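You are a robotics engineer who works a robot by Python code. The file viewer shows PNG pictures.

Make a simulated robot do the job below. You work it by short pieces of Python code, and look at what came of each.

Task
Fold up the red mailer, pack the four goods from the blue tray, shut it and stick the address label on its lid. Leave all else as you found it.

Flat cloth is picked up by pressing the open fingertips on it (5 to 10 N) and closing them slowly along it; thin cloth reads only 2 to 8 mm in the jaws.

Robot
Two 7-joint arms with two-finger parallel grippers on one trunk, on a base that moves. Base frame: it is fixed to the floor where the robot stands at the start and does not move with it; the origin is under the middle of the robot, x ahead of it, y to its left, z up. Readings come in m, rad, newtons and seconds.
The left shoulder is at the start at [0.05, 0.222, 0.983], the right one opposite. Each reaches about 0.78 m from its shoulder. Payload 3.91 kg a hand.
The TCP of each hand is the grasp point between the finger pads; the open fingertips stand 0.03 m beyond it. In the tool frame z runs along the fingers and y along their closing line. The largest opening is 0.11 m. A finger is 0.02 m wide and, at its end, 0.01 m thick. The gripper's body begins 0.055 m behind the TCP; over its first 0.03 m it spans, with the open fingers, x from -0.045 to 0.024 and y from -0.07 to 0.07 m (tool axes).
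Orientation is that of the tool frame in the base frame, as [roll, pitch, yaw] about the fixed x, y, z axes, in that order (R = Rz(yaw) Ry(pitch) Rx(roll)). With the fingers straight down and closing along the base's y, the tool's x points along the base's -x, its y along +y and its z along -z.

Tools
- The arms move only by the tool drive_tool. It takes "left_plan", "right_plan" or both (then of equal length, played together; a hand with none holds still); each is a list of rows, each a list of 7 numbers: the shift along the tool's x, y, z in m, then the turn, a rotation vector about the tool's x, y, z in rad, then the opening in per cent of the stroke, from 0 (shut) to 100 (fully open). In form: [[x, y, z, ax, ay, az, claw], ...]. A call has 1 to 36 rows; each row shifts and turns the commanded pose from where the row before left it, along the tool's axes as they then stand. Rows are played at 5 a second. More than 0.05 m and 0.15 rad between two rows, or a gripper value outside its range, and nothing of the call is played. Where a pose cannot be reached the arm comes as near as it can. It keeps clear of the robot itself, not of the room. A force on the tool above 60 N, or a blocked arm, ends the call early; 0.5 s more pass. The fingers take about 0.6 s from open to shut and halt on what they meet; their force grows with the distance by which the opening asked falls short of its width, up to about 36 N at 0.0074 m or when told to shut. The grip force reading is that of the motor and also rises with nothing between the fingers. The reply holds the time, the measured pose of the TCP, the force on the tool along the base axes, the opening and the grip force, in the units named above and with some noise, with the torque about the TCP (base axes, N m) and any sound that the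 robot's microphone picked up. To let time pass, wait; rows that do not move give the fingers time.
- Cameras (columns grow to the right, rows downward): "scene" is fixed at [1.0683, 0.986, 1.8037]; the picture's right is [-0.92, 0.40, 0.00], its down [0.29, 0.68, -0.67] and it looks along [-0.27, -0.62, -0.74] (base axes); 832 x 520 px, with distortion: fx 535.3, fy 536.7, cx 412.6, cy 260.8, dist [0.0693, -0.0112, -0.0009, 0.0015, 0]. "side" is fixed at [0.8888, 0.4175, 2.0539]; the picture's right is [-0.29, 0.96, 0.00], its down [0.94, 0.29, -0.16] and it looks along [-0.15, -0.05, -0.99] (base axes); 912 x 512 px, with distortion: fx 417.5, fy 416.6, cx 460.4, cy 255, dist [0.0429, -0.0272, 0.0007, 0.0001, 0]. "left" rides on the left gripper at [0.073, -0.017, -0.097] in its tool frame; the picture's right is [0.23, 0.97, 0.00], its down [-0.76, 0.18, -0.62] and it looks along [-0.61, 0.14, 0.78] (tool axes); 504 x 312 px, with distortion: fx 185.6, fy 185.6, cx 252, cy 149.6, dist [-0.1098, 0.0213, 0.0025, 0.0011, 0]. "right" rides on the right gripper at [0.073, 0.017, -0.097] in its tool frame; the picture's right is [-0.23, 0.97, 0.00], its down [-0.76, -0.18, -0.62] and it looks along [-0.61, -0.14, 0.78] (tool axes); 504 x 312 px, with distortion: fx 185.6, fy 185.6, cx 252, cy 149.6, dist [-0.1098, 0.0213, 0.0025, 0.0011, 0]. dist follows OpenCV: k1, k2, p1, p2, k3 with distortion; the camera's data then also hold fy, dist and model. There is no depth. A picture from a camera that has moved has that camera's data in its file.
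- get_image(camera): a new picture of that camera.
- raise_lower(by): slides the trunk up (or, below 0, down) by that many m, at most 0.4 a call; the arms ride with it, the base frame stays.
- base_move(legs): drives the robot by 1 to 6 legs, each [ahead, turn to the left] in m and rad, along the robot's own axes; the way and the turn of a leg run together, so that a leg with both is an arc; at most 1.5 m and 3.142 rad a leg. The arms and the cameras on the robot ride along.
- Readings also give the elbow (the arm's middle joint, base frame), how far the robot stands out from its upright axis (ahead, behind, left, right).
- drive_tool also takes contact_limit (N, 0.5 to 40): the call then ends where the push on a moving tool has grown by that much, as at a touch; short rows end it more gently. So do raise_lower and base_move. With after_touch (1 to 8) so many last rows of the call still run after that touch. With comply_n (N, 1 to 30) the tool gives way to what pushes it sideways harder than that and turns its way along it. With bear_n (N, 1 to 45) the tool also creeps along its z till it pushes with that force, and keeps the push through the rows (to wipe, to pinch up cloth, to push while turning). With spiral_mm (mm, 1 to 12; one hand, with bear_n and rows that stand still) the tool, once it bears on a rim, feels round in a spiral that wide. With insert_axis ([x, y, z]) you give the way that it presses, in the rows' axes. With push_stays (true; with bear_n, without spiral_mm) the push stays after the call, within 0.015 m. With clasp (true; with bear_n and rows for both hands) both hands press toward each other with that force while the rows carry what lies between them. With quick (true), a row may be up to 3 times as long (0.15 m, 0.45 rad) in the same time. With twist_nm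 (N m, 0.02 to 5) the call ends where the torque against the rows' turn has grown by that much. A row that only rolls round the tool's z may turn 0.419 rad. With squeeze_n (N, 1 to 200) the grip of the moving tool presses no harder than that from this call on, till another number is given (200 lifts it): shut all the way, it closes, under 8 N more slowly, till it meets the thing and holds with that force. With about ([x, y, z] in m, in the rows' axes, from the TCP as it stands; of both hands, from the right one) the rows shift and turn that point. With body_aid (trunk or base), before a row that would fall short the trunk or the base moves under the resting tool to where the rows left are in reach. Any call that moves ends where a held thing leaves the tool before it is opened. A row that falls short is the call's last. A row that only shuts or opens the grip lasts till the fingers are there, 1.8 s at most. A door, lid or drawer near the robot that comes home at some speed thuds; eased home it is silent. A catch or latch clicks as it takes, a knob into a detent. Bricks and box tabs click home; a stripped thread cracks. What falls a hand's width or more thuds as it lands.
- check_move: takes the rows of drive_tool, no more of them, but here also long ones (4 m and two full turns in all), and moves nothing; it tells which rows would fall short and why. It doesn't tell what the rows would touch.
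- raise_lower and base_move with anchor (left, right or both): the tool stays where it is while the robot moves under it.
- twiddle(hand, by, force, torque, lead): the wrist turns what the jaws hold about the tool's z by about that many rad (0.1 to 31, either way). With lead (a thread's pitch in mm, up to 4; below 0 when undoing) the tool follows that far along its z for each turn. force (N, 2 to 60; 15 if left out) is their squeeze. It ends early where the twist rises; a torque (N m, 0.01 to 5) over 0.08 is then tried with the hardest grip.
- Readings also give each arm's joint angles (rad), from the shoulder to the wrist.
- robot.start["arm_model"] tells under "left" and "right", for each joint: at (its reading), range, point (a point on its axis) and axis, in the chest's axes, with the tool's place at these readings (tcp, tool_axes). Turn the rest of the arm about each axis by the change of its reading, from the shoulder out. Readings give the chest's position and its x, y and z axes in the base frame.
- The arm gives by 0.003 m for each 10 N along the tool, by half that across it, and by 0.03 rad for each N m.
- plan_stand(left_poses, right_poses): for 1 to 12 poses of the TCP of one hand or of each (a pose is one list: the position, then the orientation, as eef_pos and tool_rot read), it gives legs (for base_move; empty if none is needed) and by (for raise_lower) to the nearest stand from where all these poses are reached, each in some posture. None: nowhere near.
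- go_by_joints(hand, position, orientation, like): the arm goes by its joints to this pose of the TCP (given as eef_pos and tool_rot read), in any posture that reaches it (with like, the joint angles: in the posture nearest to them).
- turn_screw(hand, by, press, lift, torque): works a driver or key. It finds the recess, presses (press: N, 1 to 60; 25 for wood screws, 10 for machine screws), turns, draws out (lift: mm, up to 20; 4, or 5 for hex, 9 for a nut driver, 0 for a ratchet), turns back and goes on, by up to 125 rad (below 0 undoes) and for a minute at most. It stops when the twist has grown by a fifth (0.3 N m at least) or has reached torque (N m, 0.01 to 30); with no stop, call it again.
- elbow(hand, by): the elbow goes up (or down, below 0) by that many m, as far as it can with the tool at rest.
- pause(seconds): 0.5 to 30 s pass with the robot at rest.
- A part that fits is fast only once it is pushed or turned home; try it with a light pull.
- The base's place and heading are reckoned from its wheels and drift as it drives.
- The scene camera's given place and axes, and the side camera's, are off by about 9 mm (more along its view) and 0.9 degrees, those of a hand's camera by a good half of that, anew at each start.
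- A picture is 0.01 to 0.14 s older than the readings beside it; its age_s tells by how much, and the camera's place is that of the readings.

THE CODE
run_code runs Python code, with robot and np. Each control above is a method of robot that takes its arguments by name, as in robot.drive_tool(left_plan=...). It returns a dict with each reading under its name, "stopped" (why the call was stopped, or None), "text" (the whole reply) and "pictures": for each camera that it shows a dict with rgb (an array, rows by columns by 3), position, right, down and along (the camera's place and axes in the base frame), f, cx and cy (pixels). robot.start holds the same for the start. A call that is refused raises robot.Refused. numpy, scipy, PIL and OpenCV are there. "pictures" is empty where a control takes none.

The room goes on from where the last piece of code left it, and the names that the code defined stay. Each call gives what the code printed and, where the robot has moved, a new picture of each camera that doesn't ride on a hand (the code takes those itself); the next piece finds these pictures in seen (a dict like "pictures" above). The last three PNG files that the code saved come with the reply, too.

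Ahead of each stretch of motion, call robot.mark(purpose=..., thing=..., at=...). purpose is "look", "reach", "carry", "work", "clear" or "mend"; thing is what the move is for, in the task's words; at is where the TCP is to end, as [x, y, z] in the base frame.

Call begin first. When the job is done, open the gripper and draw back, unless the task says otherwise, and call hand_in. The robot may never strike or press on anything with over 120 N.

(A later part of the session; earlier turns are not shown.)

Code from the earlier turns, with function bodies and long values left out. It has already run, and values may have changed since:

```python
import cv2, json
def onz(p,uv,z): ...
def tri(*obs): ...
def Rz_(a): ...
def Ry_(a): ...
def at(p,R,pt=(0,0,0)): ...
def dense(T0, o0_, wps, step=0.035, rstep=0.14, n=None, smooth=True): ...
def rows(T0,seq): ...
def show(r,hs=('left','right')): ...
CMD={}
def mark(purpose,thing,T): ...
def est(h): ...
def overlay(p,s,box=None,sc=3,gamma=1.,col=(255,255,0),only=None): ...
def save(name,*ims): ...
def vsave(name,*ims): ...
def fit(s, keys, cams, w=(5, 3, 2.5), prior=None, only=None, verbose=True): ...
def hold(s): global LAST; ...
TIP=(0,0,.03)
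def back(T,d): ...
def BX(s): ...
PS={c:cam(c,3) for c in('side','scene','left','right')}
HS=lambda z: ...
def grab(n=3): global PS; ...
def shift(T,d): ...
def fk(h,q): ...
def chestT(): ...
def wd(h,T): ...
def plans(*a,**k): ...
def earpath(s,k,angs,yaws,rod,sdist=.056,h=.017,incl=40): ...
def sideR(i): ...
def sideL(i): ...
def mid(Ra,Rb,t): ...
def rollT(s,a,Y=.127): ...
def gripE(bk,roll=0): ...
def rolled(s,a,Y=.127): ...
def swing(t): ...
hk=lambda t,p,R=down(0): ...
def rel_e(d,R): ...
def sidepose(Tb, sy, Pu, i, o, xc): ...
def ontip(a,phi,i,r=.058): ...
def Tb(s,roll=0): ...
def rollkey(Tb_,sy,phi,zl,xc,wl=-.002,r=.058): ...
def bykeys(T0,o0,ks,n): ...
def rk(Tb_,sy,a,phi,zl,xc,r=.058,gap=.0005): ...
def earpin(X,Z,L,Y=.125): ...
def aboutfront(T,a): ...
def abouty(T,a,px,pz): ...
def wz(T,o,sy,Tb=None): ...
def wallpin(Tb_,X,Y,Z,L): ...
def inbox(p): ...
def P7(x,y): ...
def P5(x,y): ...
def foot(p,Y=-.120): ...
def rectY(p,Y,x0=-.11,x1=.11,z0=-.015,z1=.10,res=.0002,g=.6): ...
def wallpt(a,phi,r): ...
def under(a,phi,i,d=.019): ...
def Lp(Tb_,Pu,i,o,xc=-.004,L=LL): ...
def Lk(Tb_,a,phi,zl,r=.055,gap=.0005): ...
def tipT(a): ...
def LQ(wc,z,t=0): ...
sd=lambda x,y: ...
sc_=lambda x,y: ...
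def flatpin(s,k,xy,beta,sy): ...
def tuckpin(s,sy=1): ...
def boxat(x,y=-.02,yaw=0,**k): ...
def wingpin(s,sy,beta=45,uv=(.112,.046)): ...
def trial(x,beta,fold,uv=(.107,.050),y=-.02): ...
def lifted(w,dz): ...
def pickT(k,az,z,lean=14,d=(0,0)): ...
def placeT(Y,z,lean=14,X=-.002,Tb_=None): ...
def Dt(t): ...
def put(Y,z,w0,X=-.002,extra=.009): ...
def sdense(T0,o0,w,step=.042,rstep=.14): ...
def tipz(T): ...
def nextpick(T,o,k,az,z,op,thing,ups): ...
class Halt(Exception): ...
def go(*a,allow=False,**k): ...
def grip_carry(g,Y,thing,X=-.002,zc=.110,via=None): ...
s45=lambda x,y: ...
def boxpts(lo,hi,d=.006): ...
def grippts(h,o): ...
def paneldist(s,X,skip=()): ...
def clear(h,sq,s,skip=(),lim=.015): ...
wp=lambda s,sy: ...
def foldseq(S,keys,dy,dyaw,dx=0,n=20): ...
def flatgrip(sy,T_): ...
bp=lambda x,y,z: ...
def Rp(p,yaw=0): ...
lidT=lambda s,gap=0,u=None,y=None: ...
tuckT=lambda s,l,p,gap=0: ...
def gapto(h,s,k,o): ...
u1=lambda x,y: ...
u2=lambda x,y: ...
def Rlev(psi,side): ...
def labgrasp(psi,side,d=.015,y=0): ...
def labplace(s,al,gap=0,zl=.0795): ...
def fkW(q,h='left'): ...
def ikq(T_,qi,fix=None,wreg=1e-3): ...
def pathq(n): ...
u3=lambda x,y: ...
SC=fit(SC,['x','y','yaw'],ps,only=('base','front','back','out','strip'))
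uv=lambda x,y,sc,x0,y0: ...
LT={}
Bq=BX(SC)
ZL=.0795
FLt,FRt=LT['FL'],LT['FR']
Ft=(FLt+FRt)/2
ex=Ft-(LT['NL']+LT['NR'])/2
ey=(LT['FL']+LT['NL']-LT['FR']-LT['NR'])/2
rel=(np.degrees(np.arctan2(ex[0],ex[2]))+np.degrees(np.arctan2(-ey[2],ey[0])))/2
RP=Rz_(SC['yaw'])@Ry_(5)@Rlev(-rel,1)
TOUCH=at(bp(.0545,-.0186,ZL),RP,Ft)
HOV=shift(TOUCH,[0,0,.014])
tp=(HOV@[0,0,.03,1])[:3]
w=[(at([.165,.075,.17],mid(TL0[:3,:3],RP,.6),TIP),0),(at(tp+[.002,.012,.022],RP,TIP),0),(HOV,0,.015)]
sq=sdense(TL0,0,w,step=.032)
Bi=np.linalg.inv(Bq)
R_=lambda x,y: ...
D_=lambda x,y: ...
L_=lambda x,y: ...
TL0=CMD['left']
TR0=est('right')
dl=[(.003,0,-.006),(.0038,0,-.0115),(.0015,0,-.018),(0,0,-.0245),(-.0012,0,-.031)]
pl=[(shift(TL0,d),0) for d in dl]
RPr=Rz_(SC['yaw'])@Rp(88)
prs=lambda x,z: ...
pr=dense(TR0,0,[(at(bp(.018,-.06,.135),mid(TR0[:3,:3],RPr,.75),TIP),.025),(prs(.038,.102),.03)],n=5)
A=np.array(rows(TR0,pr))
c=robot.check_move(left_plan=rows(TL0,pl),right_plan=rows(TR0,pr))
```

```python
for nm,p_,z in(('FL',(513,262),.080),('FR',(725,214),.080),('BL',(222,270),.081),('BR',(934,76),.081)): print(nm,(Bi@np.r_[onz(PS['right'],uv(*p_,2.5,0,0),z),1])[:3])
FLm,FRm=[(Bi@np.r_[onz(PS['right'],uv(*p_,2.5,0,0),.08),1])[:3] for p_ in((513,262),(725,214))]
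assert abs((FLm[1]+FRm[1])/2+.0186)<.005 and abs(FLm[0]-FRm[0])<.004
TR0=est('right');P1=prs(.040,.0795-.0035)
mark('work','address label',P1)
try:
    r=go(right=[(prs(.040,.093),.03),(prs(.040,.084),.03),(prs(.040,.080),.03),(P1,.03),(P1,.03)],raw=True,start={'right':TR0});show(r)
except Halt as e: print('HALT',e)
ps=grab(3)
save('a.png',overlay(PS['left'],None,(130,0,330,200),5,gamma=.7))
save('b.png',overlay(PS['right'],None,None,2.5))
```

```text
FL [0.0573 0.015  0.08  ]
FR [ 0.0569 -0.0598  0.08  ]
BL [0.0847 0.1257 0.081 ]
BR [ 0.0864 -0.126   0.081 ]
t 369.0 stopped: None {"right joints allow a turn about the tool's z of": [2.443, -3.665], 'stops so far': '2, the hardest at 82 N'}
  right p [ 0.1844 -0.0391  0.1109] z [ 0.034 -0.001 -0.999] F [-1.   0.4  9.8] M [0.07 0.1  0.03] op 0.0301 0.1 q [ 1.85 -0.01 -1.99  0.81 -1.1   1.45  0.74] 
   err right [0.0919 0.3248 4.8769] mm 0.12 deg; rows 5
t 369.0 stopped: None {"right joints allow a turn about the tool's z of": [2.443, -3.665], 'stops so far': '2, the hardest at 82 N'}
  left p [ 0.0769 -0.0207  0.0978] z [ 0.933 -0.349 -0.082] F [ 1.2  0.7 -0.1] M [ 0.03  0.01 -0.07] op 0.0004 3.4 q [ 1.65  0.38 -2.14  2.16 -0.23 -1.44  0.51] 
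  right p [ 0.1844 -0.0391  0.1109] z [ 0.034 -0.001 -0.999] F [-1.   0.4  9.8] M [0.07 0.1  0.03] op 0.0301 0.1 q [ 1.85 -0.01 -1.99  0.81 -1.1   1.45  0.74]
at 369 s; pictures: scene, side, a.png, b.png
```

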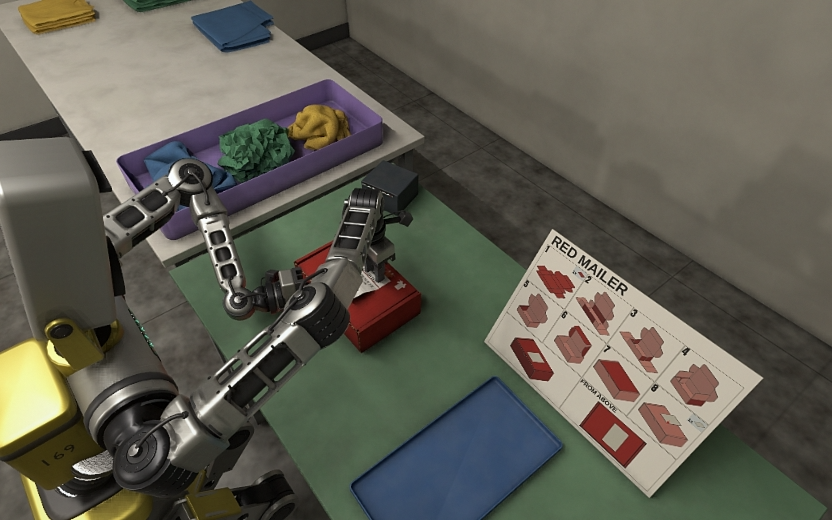

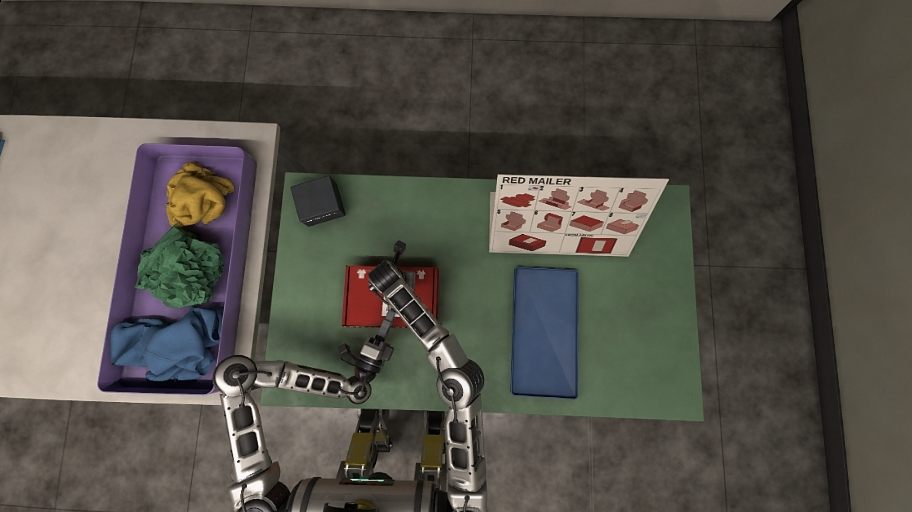

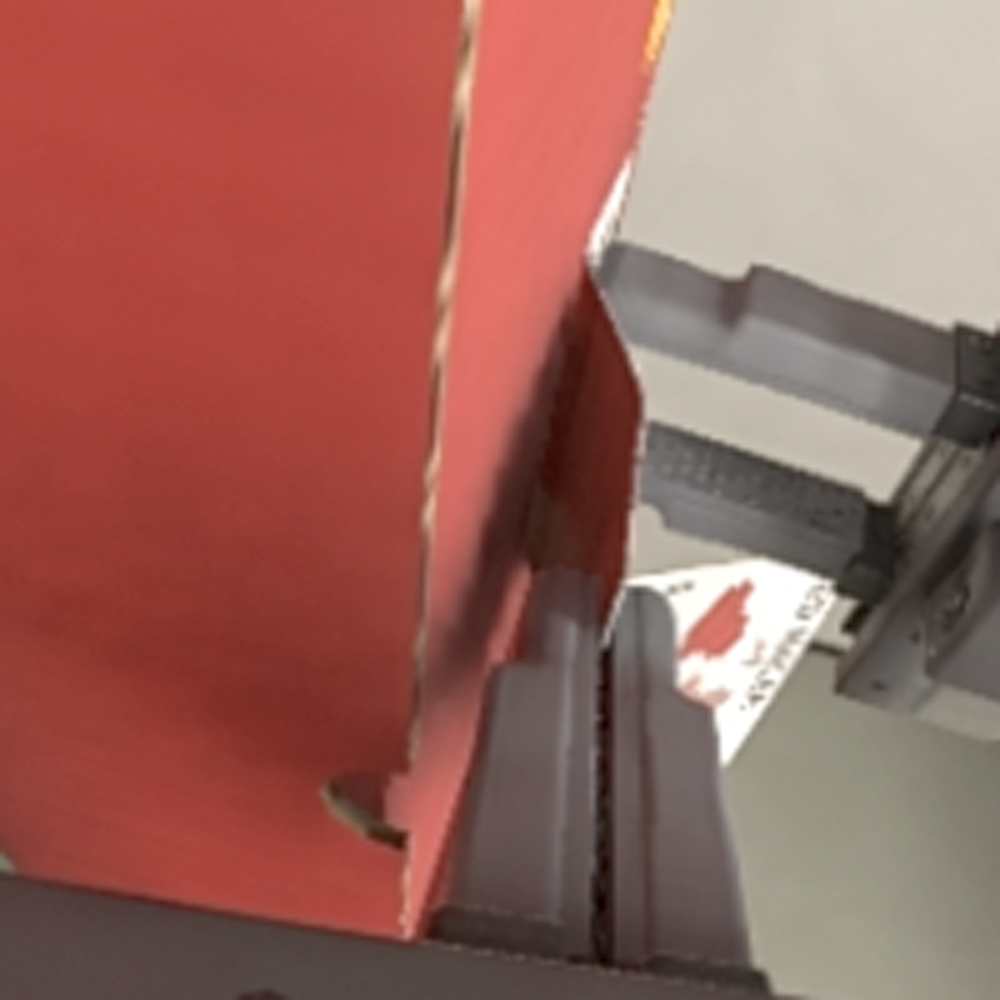

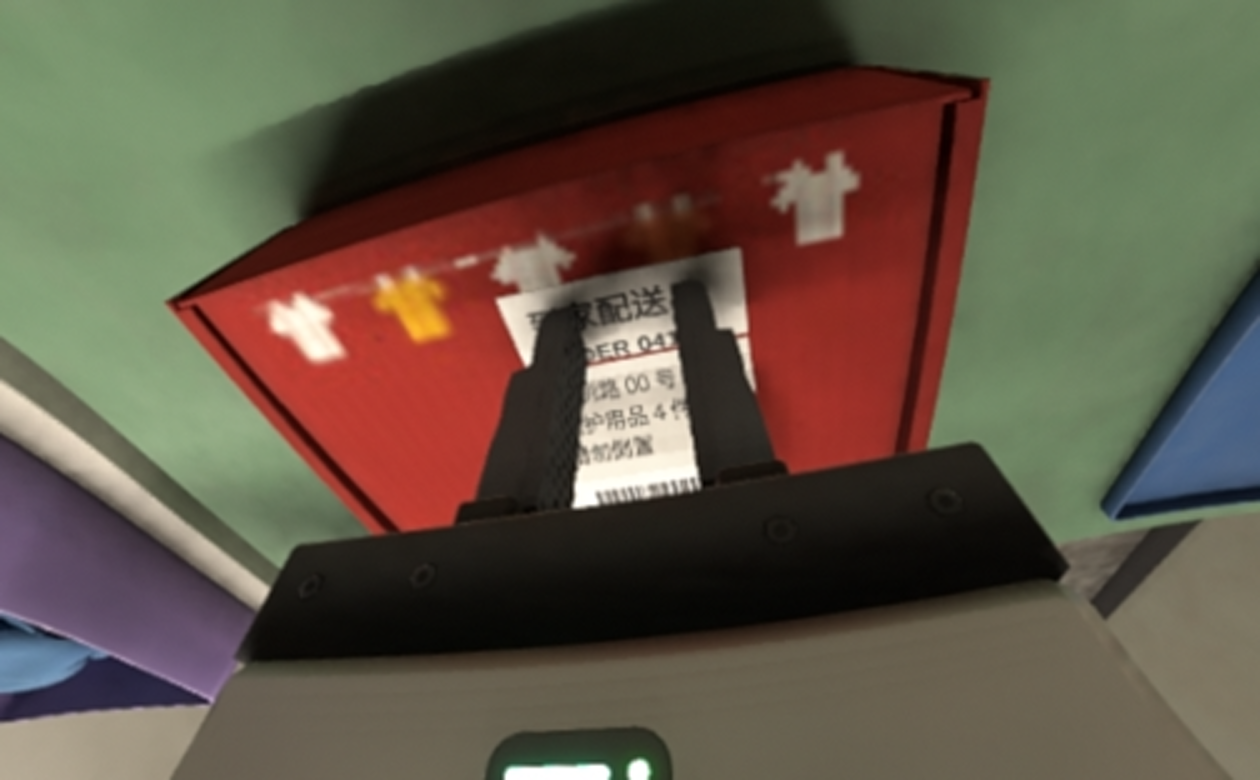

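```python
TL0=CMD['left']
A=shift(TL0,[0,0,.003]);B=shift(back(TL0,.036),[0,0,.006])
END=at([.115,.20,.17],Rz_(-15)@Ry_(10)@Rlev(0,1),TIP)
w=[(at([.068,.03,.135],mid(TL0[:3,:3],END[:3,:3],.3),TIP),.03),(at([.095,.12,.162],mid(TL0[:3,:3],END[:3,:3],.7),TIP),.05),(END,.06)]
sl=[(A,.006),(shift(back(TL0,.014),[0,0,.005]),.008),(B,.009)]+sdense(B,.009,w,step=.04)
clear('left',sl,SC,lim=.02);print([round(wd('left',a),3) for a,_ in sl])
c=robot.check_move(left_plan=rows(TL0,sl));print(c['text']);assert 'every row' in c['text']
mark('clear','address label',END)
try:
    r=go(left=sl,raw=True);show(r)
except Halt as e: print('HALT',e)
ps=grab(3)
save('a.png',overlay(PS['left'],None,None,2.5,gamma=.7))
save('b.png',overlay(PS['right'],None,None,2.5))
save('c.png',overlay(PS['scene'],None,(320,240,430,340),9,gamma=.8))
```

```text
left 0 ['finger-lid 7']
  left 1 ['finger-front 8']
  left 2 ['finger-front 13']
[0.308, 0.294, 0.274, 0.245, 0.228, 0.225, 0.23, 0.238, 0.251]
every row is in reach
t 371.4 stopped: None {"left joints allow a turn about the tool's z of": [3.316, -3.142], 'stops so far': '2, the hardest at 82 N'}
  left p [0.0873 0.2048 0.1747] z [ 0.952 -0.252 -0.175] F [0.2 0.3 0.4] M [-0.   -0.04 -0.04] op 0.0601 0.0 q [ 1.99  1.33 -2.17  2.4  -0.02 -0.77  0.11] 
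   err left [ 0.8726 -2.814  -0.5508] mm 0.52 deg; rows 9
t 371.4 stopped: None {"left joints allow a turn about the tool's z of": [3.316, -3.142], 'stops so far': '2, the hardest at 82 N'}
  left p [0.0873 0.2048 0.1747] z [ 0.952 -0.252 -0.175] F [0.2 0.3 0.4] M [-0.   -0.04 -0.04] op 0.0601 0.0 q [ 1.99  1.33 -2.17  2.4  -0.02 -0.77  0.11] 
  right p [ 0.1845 -0.0392  0.1109] z [ 0.036 -0.002 -0.999] F [-1.  -0.5  8.2] M [0.06 0.09 0.01] op 0.0301 0.1 q [ 1.85 -0.01 -1.99  0.81 -1.1   1.45  0.73]
at 371 s; pictures: scene, side, a.png, b.png, c.png
```

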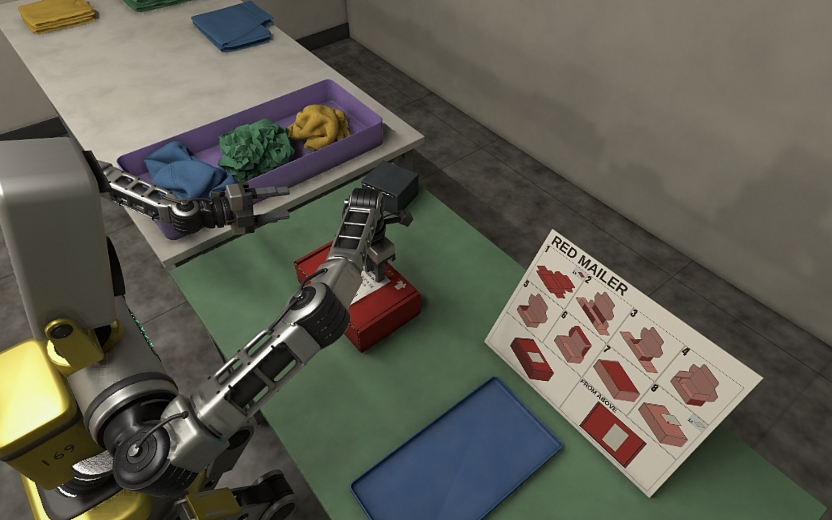

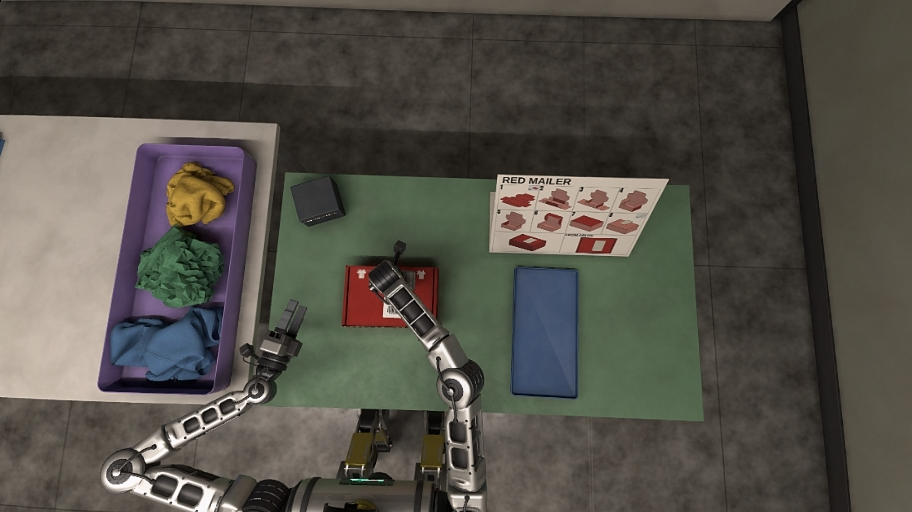

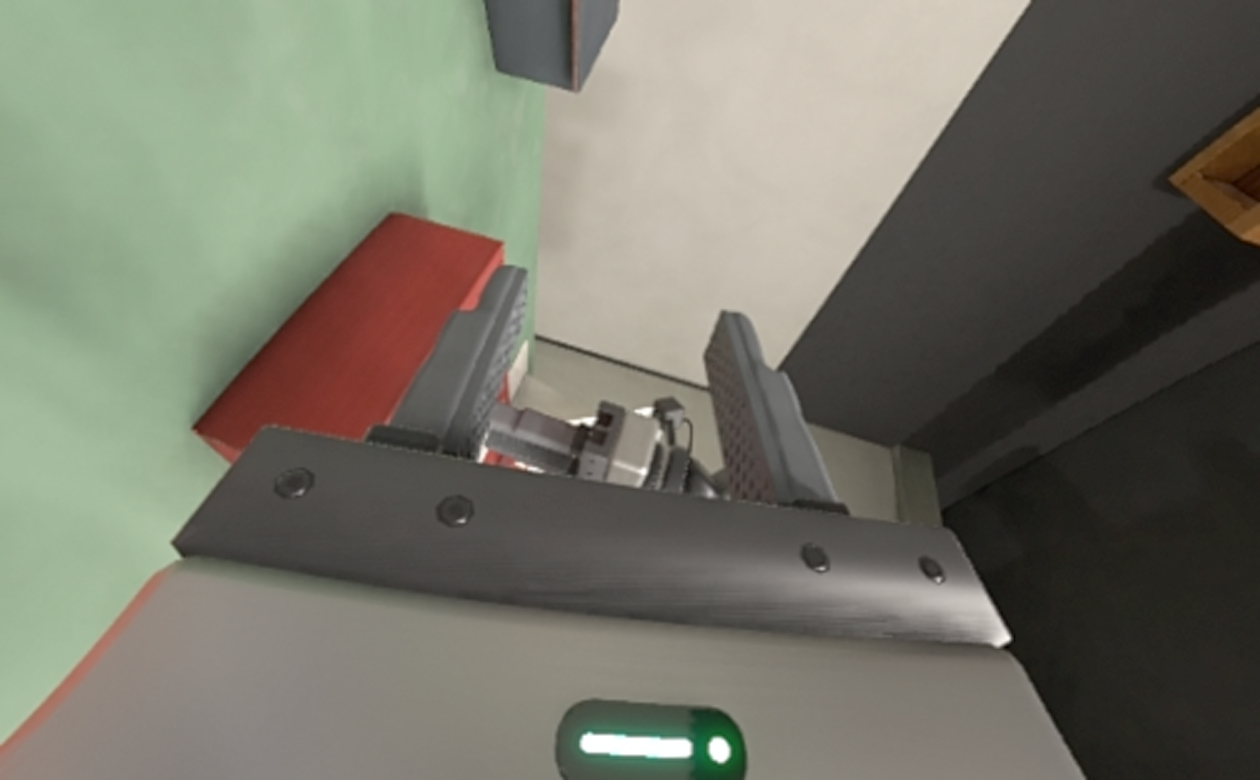

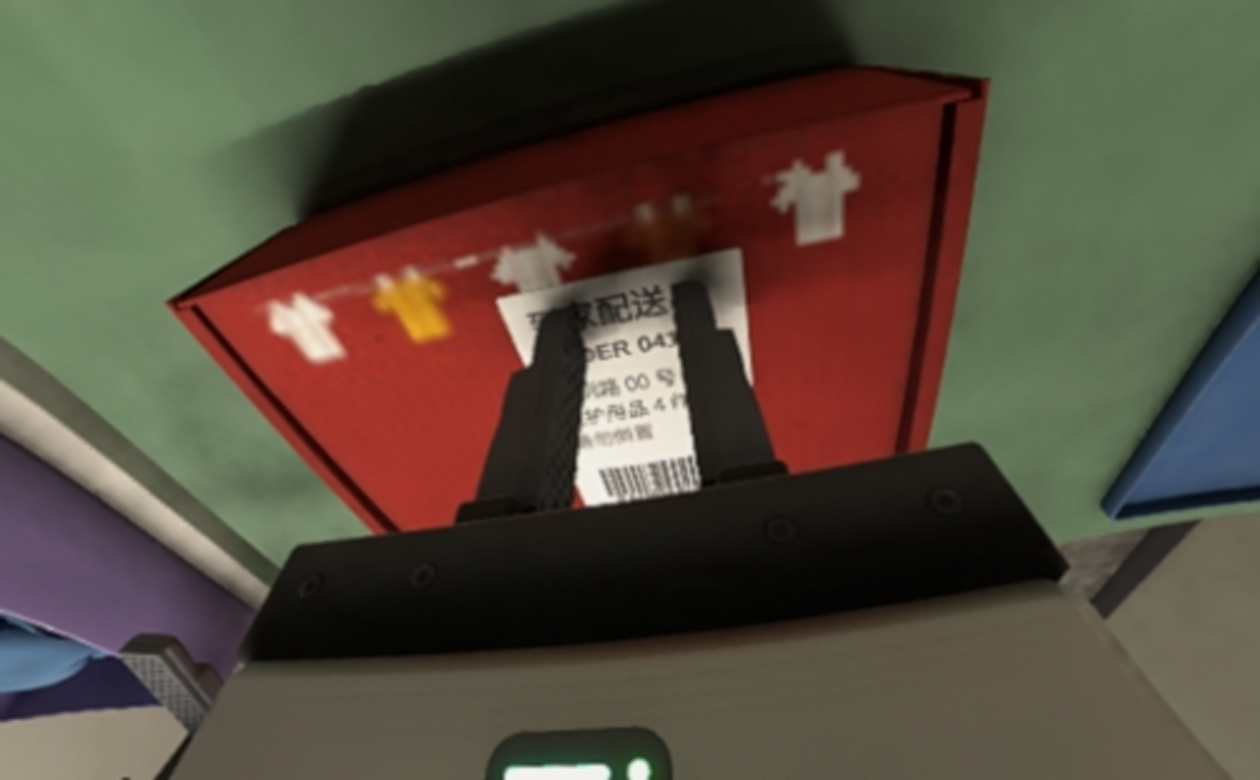

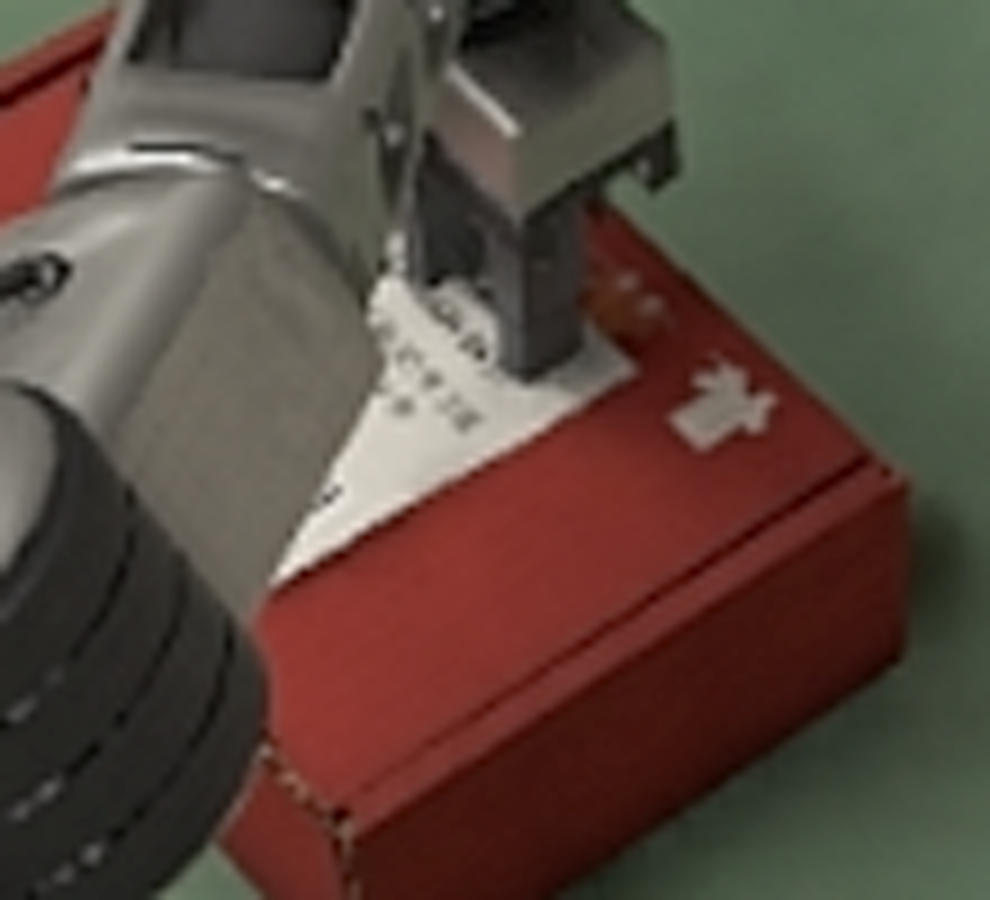

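```python
prs=lambda x,z:at(bp(x,-.0205,z),RPr,TIP)
ZP=.0748
try:
    for x0,x1 in((.040,.001),(.001,-.038)):
        mark('work','address label',prs(x1,.08))
        sq=[(prs(x0,.088),.03),(prs((x0+x1)/2,.094),.03),(prs(x1,.089),.03),(prs(x1,.080),.03),(prs(x1,ZP),.03),(prs(x1,ZP),.03),(prs(x1,ZP),.03)]
        r=go(right=sq,raw=True)
except Halt as e: print('HALT',e)
ps=grab(3)
save('b.png',overlay(PS['right'],None,None,2.5))
```

```text
t 372.8 stopped: None {"right joints allow a turn about the tool's z of": [2.269, -3.84], 'stops so far': '2, the hardest at 82 N'}
  right p [ 0.1449 -0.0438  0.1084] z [ 0.038  0.004 -0.999] F [ 1.2 -2.3 20.2] M [-0.11  0.13  0.11] op 0.0303 0.1 q [ 1.94  0.1  -2.02  1.12 -1.08  1.37  0.89] {'right_mean force': [-1.78, 1.65, 19.13]}
   err right [-0.4501 -2.2957  3.5769] mm 0.31 deg; rows 7
t 374.3 stopped: None {"right joints allow a turn about the tool's z of": [2.269, -4.014], 'stops so far': '2, the hardest at 82 N'}
  right p [ 0.1044 -0.0414  0.1074] z [ 0.036  0.003 -0.999] F [ 3.1 -1.  22.2] M [-0.11  0.08  0.11] op 0.0301 0.0 q [ 2.    0.17 -2.02  1.35 -1.09  1.31  1.02] {'right_mean force': [-2.7, 0.91, 21.74]}
   err right [-1.9574  0.3629  2.5769] mm 0.18 deg; rows 7
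at 374 s; pictures: scene, side, b.png
```

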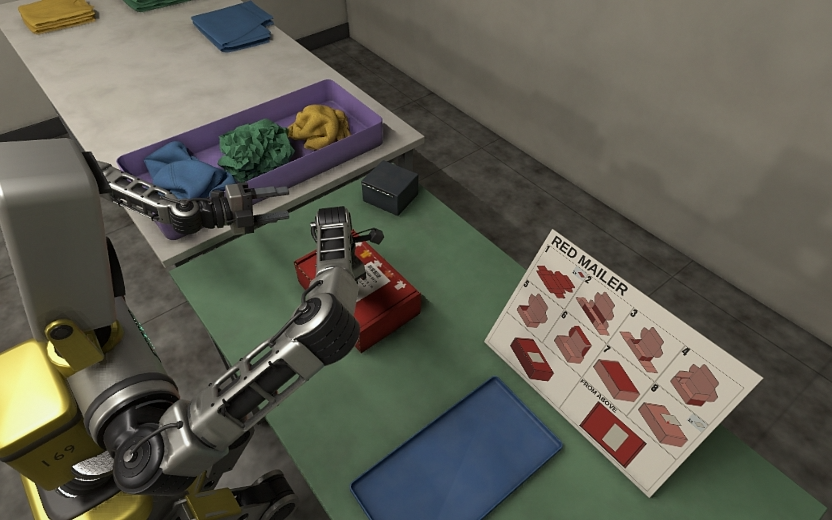

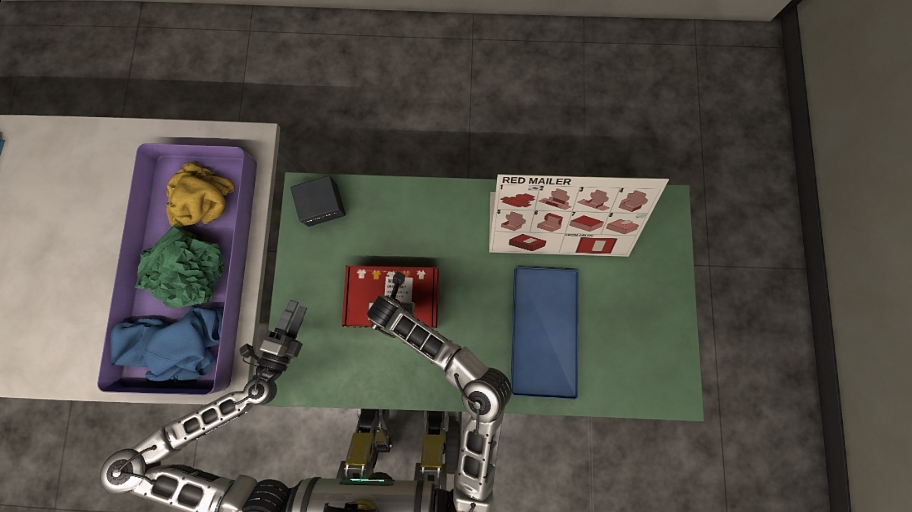

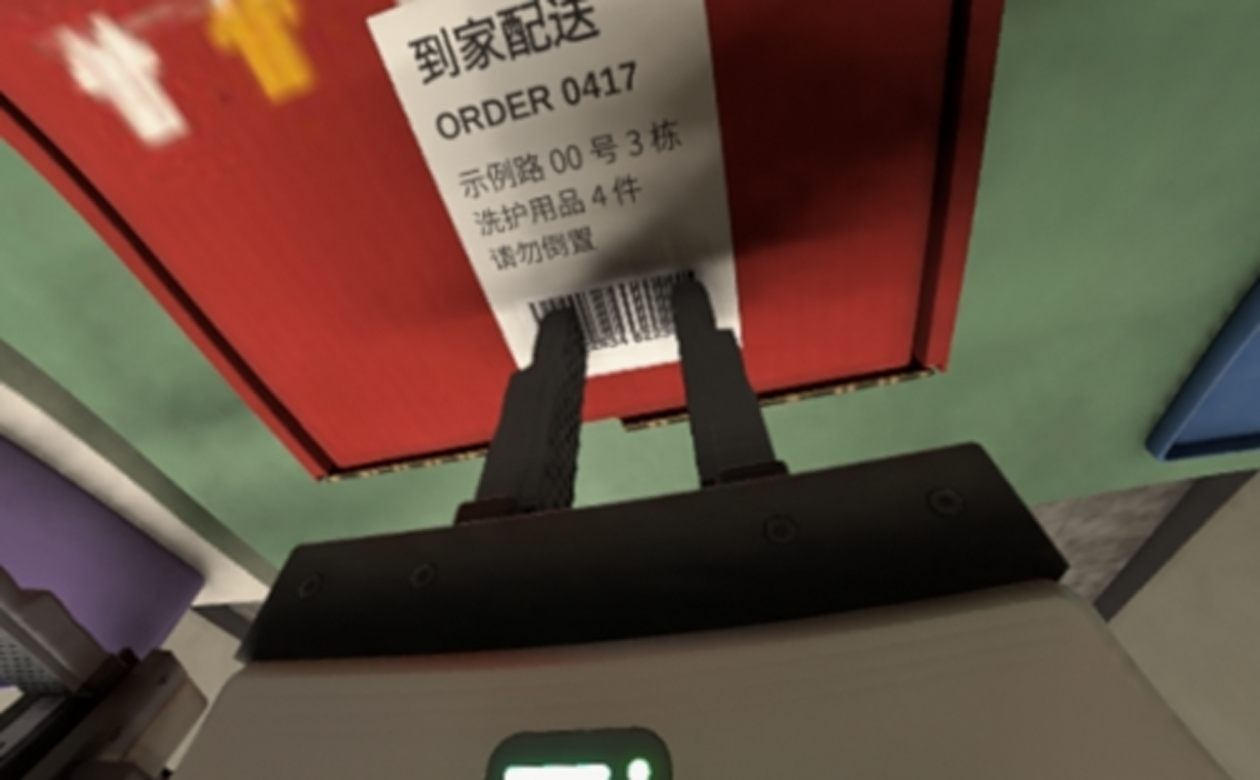

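```python
TR0=CMD['right']
END=at([.075,-.215,.20],Rz_(12)@Rp(72),TIP)
sr=sdense(TR0,.03,[(shift(TR0,[0,0,.03]),.03,.025),(at([.095,-.10,.16],mid(TR0[:3,:3],END[:3,:3],.5),TIP),.05),(END,.08)],step=.042)
c=robot.check_move(right_plan=rows(TR0,sr));print(c['text'],[round(wd('right',a),3) for a,_ in sr]);assert 'every row' in c['text']
mark('clear','address label',END)
try:
    r=go(right=sr,raw=True)
except Halt as e: print('HALT',e)
ps=grab(6)
save('a.png',overlay(PS['right'],None,None,2.5))
save('b.png',overlay(PS['scene'],None,(285,220,435,360),7,gamma=.7))
save('c.png',overlay(PS['side'],None,(325,250,455,345),8,gamma=.8))
```

```text
every row is in reach [0.487, 0.479, 0.454, 0.432, 0.415, 0.4, 0.385]
t 376.2 stopped: None {"right joints allow a turn about the tool's z of": [2.443, -3.665], 'stops so far': '2, the hardest at 82 N'}
  right p [ 0.066  -0.218   0.2172] z [ 0.295  0.061 -0.954] F [ 0.6  1.1 -0.3] M [-0.03  0.04  0.  ] op 0.0798 0.0 q [ 2.33  0.83 -2.    1.87 -1.26  1.36  0.74] 
   err right [  0.0655  -1.0827 -11.3731] mm 0.53 deg; rows 7
at 376 s; pictures: scene, side, a.png, b.png, c.png
```

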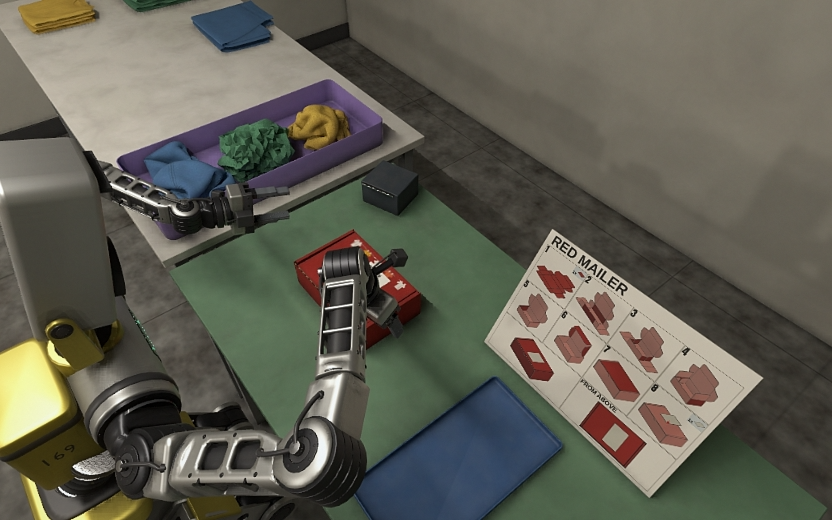

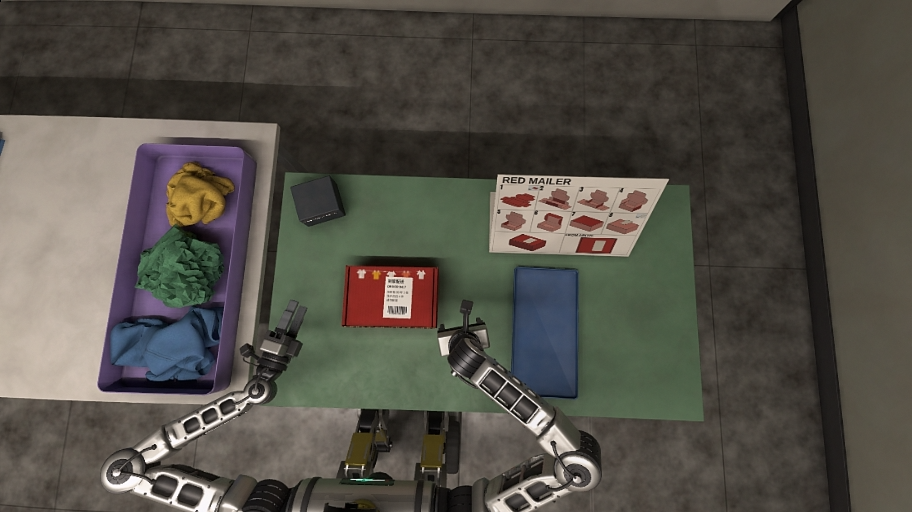

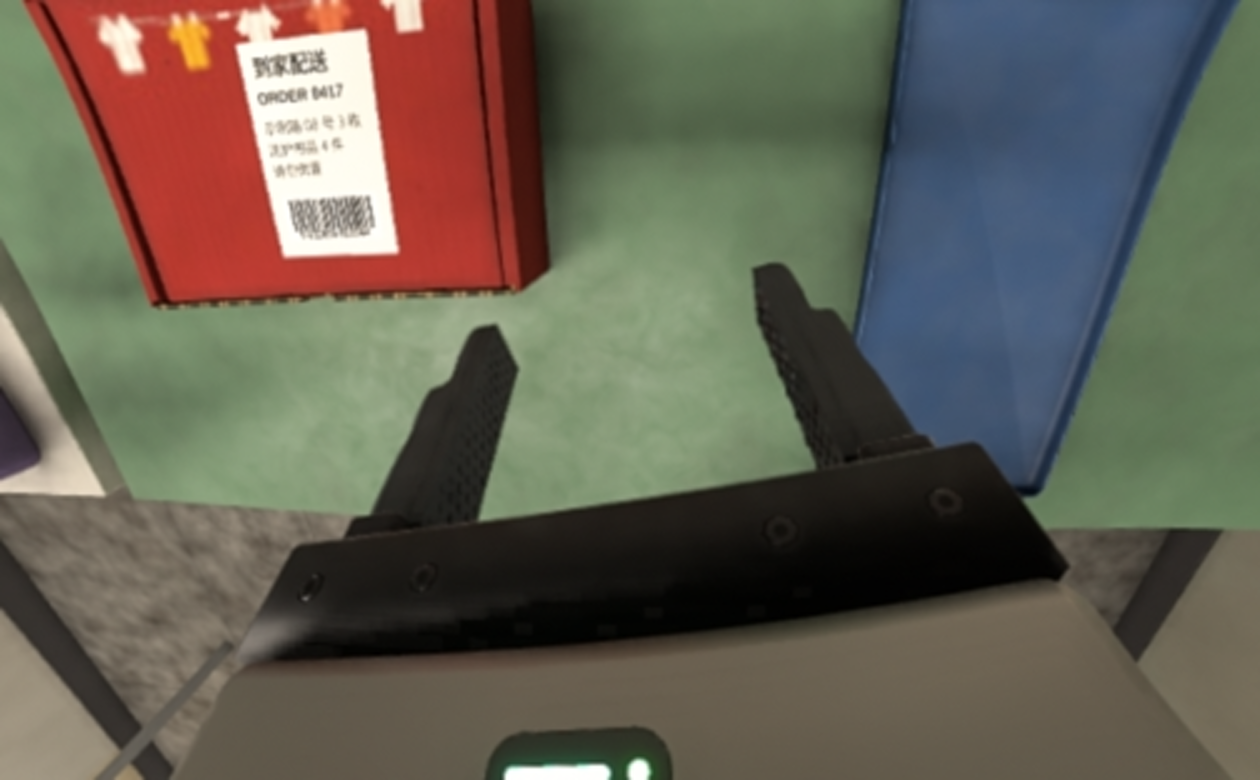

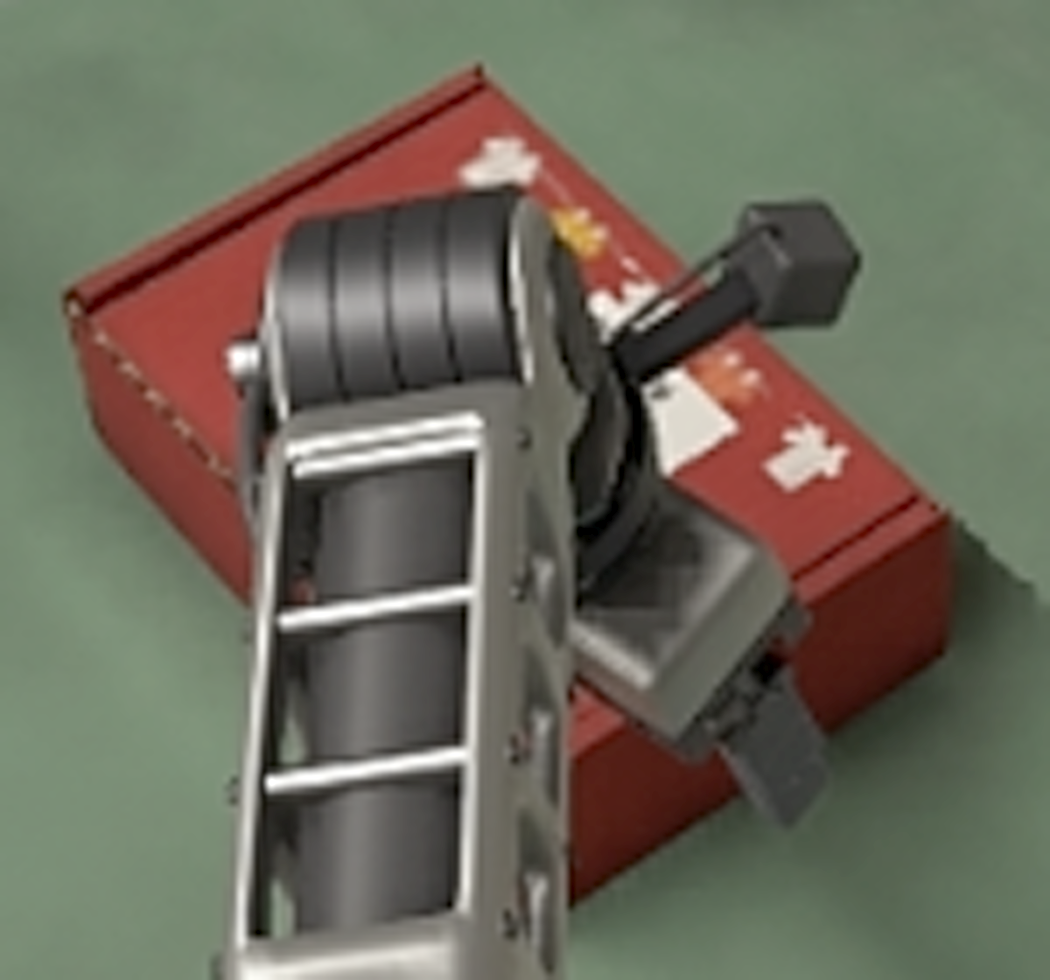

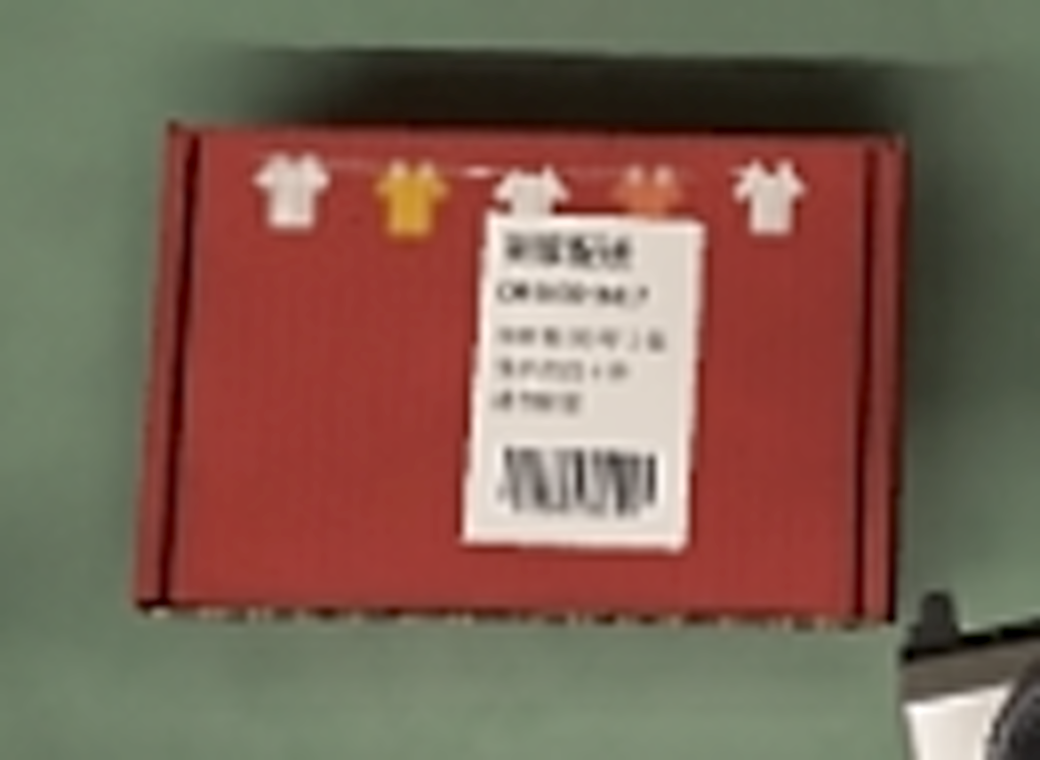

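```python
pR0=PS['right'];r=hold(5);ps=grab(6)
print('change in right camera over the box',np.abs(PS['right']['rgb'][:125,:220].astype(float)-pR0['rgb'][:125,:220]).mean())
SE=fit(SC,['x','y','yaw'],ps,only=('base','front','back','out','strip'));Bi=np.linalg.inv(BX(SE));C=[]
for a,b in(((236,44),(487,211)),((366,29),(706,223)),((400,253),(686,551)),((283,257),(461,541))):
    X,e=tri((PS['right'],uv(*a,2.5,0,0)),(PS['side'],uv(*b,8,325,250)));C.append((Bi@np.r_[X,1])[:3]);print(C[-1],round(e*1000,1))
C=np.array(C);d=C[0]+C[1]-C[2]-C[3];print('centre',C.mean(0),'turn',np.degrees(np.arctan2(d[1],d[0])))
s0=robot.start['pictures']['side']['rgb'];s1=PS['side']['rgb']
vsave('a.png',*[cv2.resize(i[110:440,80:730],None,fx=1.7,fy=1.7,interpolation=cv2.INTER_CUBIC) for i in(s0,s1)])
save('b.png',overlay(PS['right'],None,(0,0,240,140),5,gamma=.8))
```

```text
change in right camera over the box 5.929648484848485
[35, 146, 64, 142] {'x': (0.1454, 0.0002), 'y': (-0.0204, 0.0002), 'yaw': (0.3033, 0.1069)}
[0.0558 0.0168 0.0765] 1.2
[ 0.0538 -0.0602  0.077 ] 1.1
[-0.0604 -0.0594  0.0759] 1.0
[-0.0589  0.0187  0.0753] 0.9
centre [-0.0024 -0.021   0.0762] turn -0.710210108440282
at 381 s; pictures: scene, side, a.png, b.png
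```

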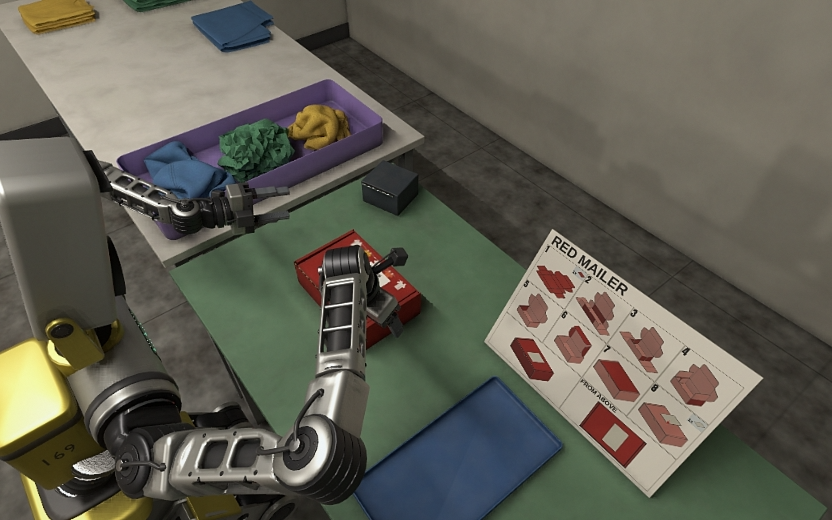

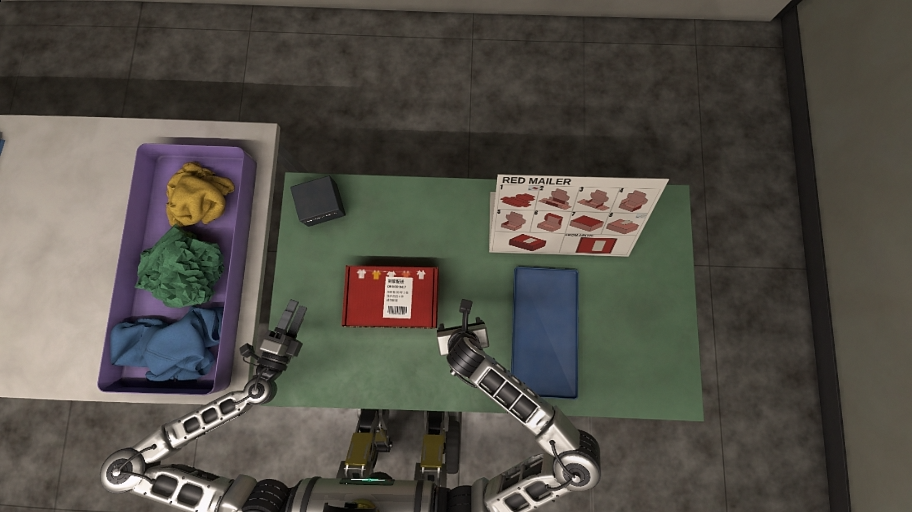

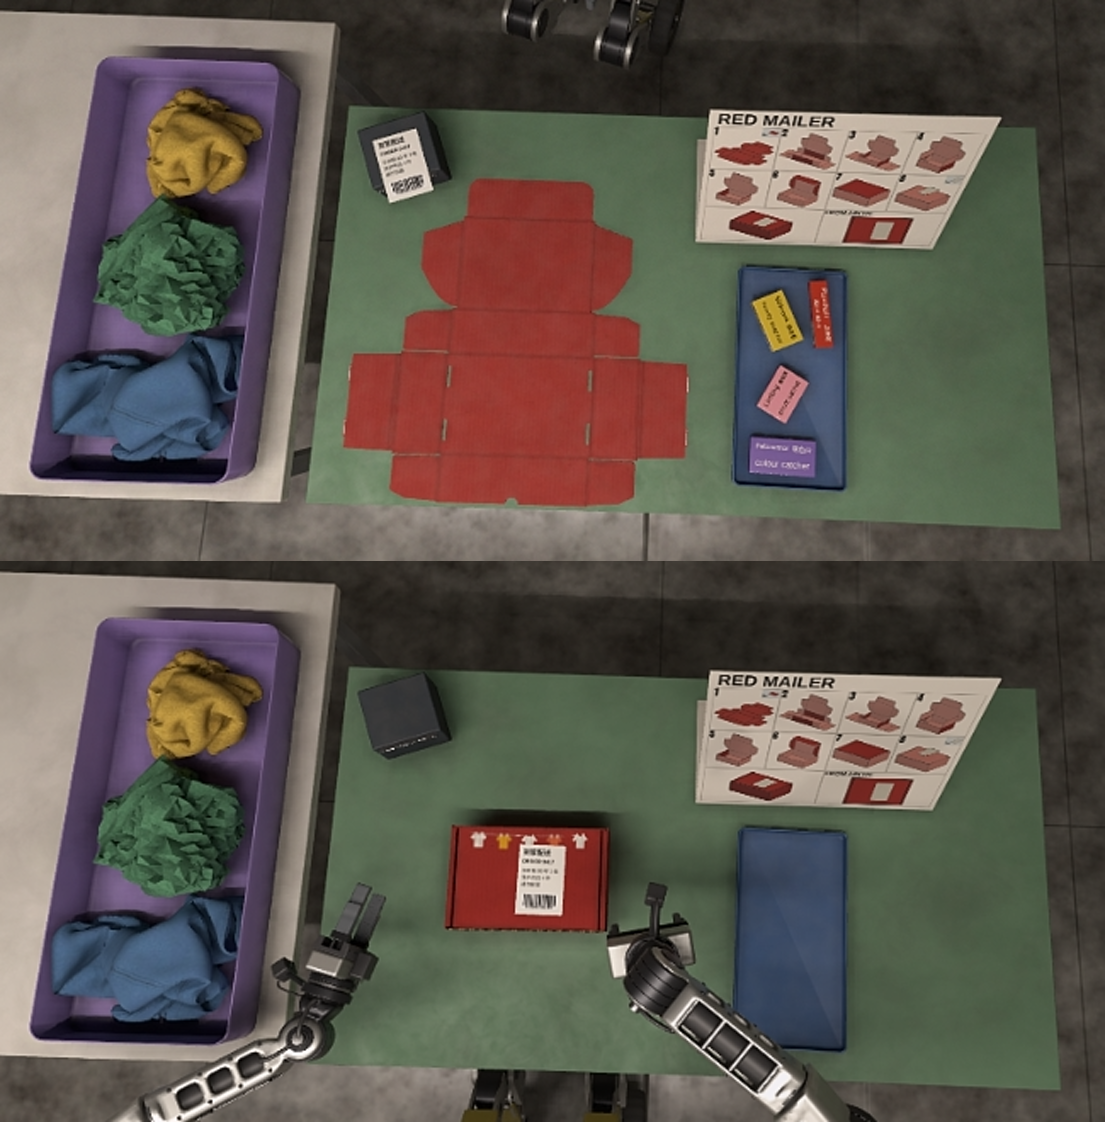

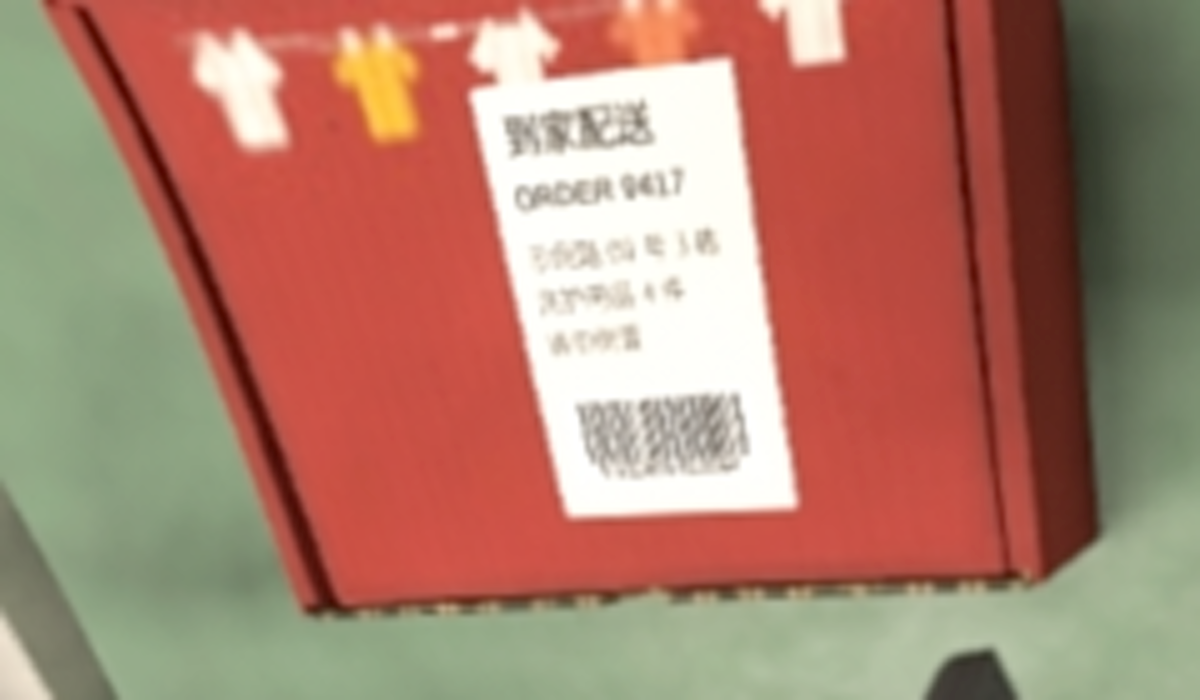

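Request:
hand_in()

```text
Handed in.
```

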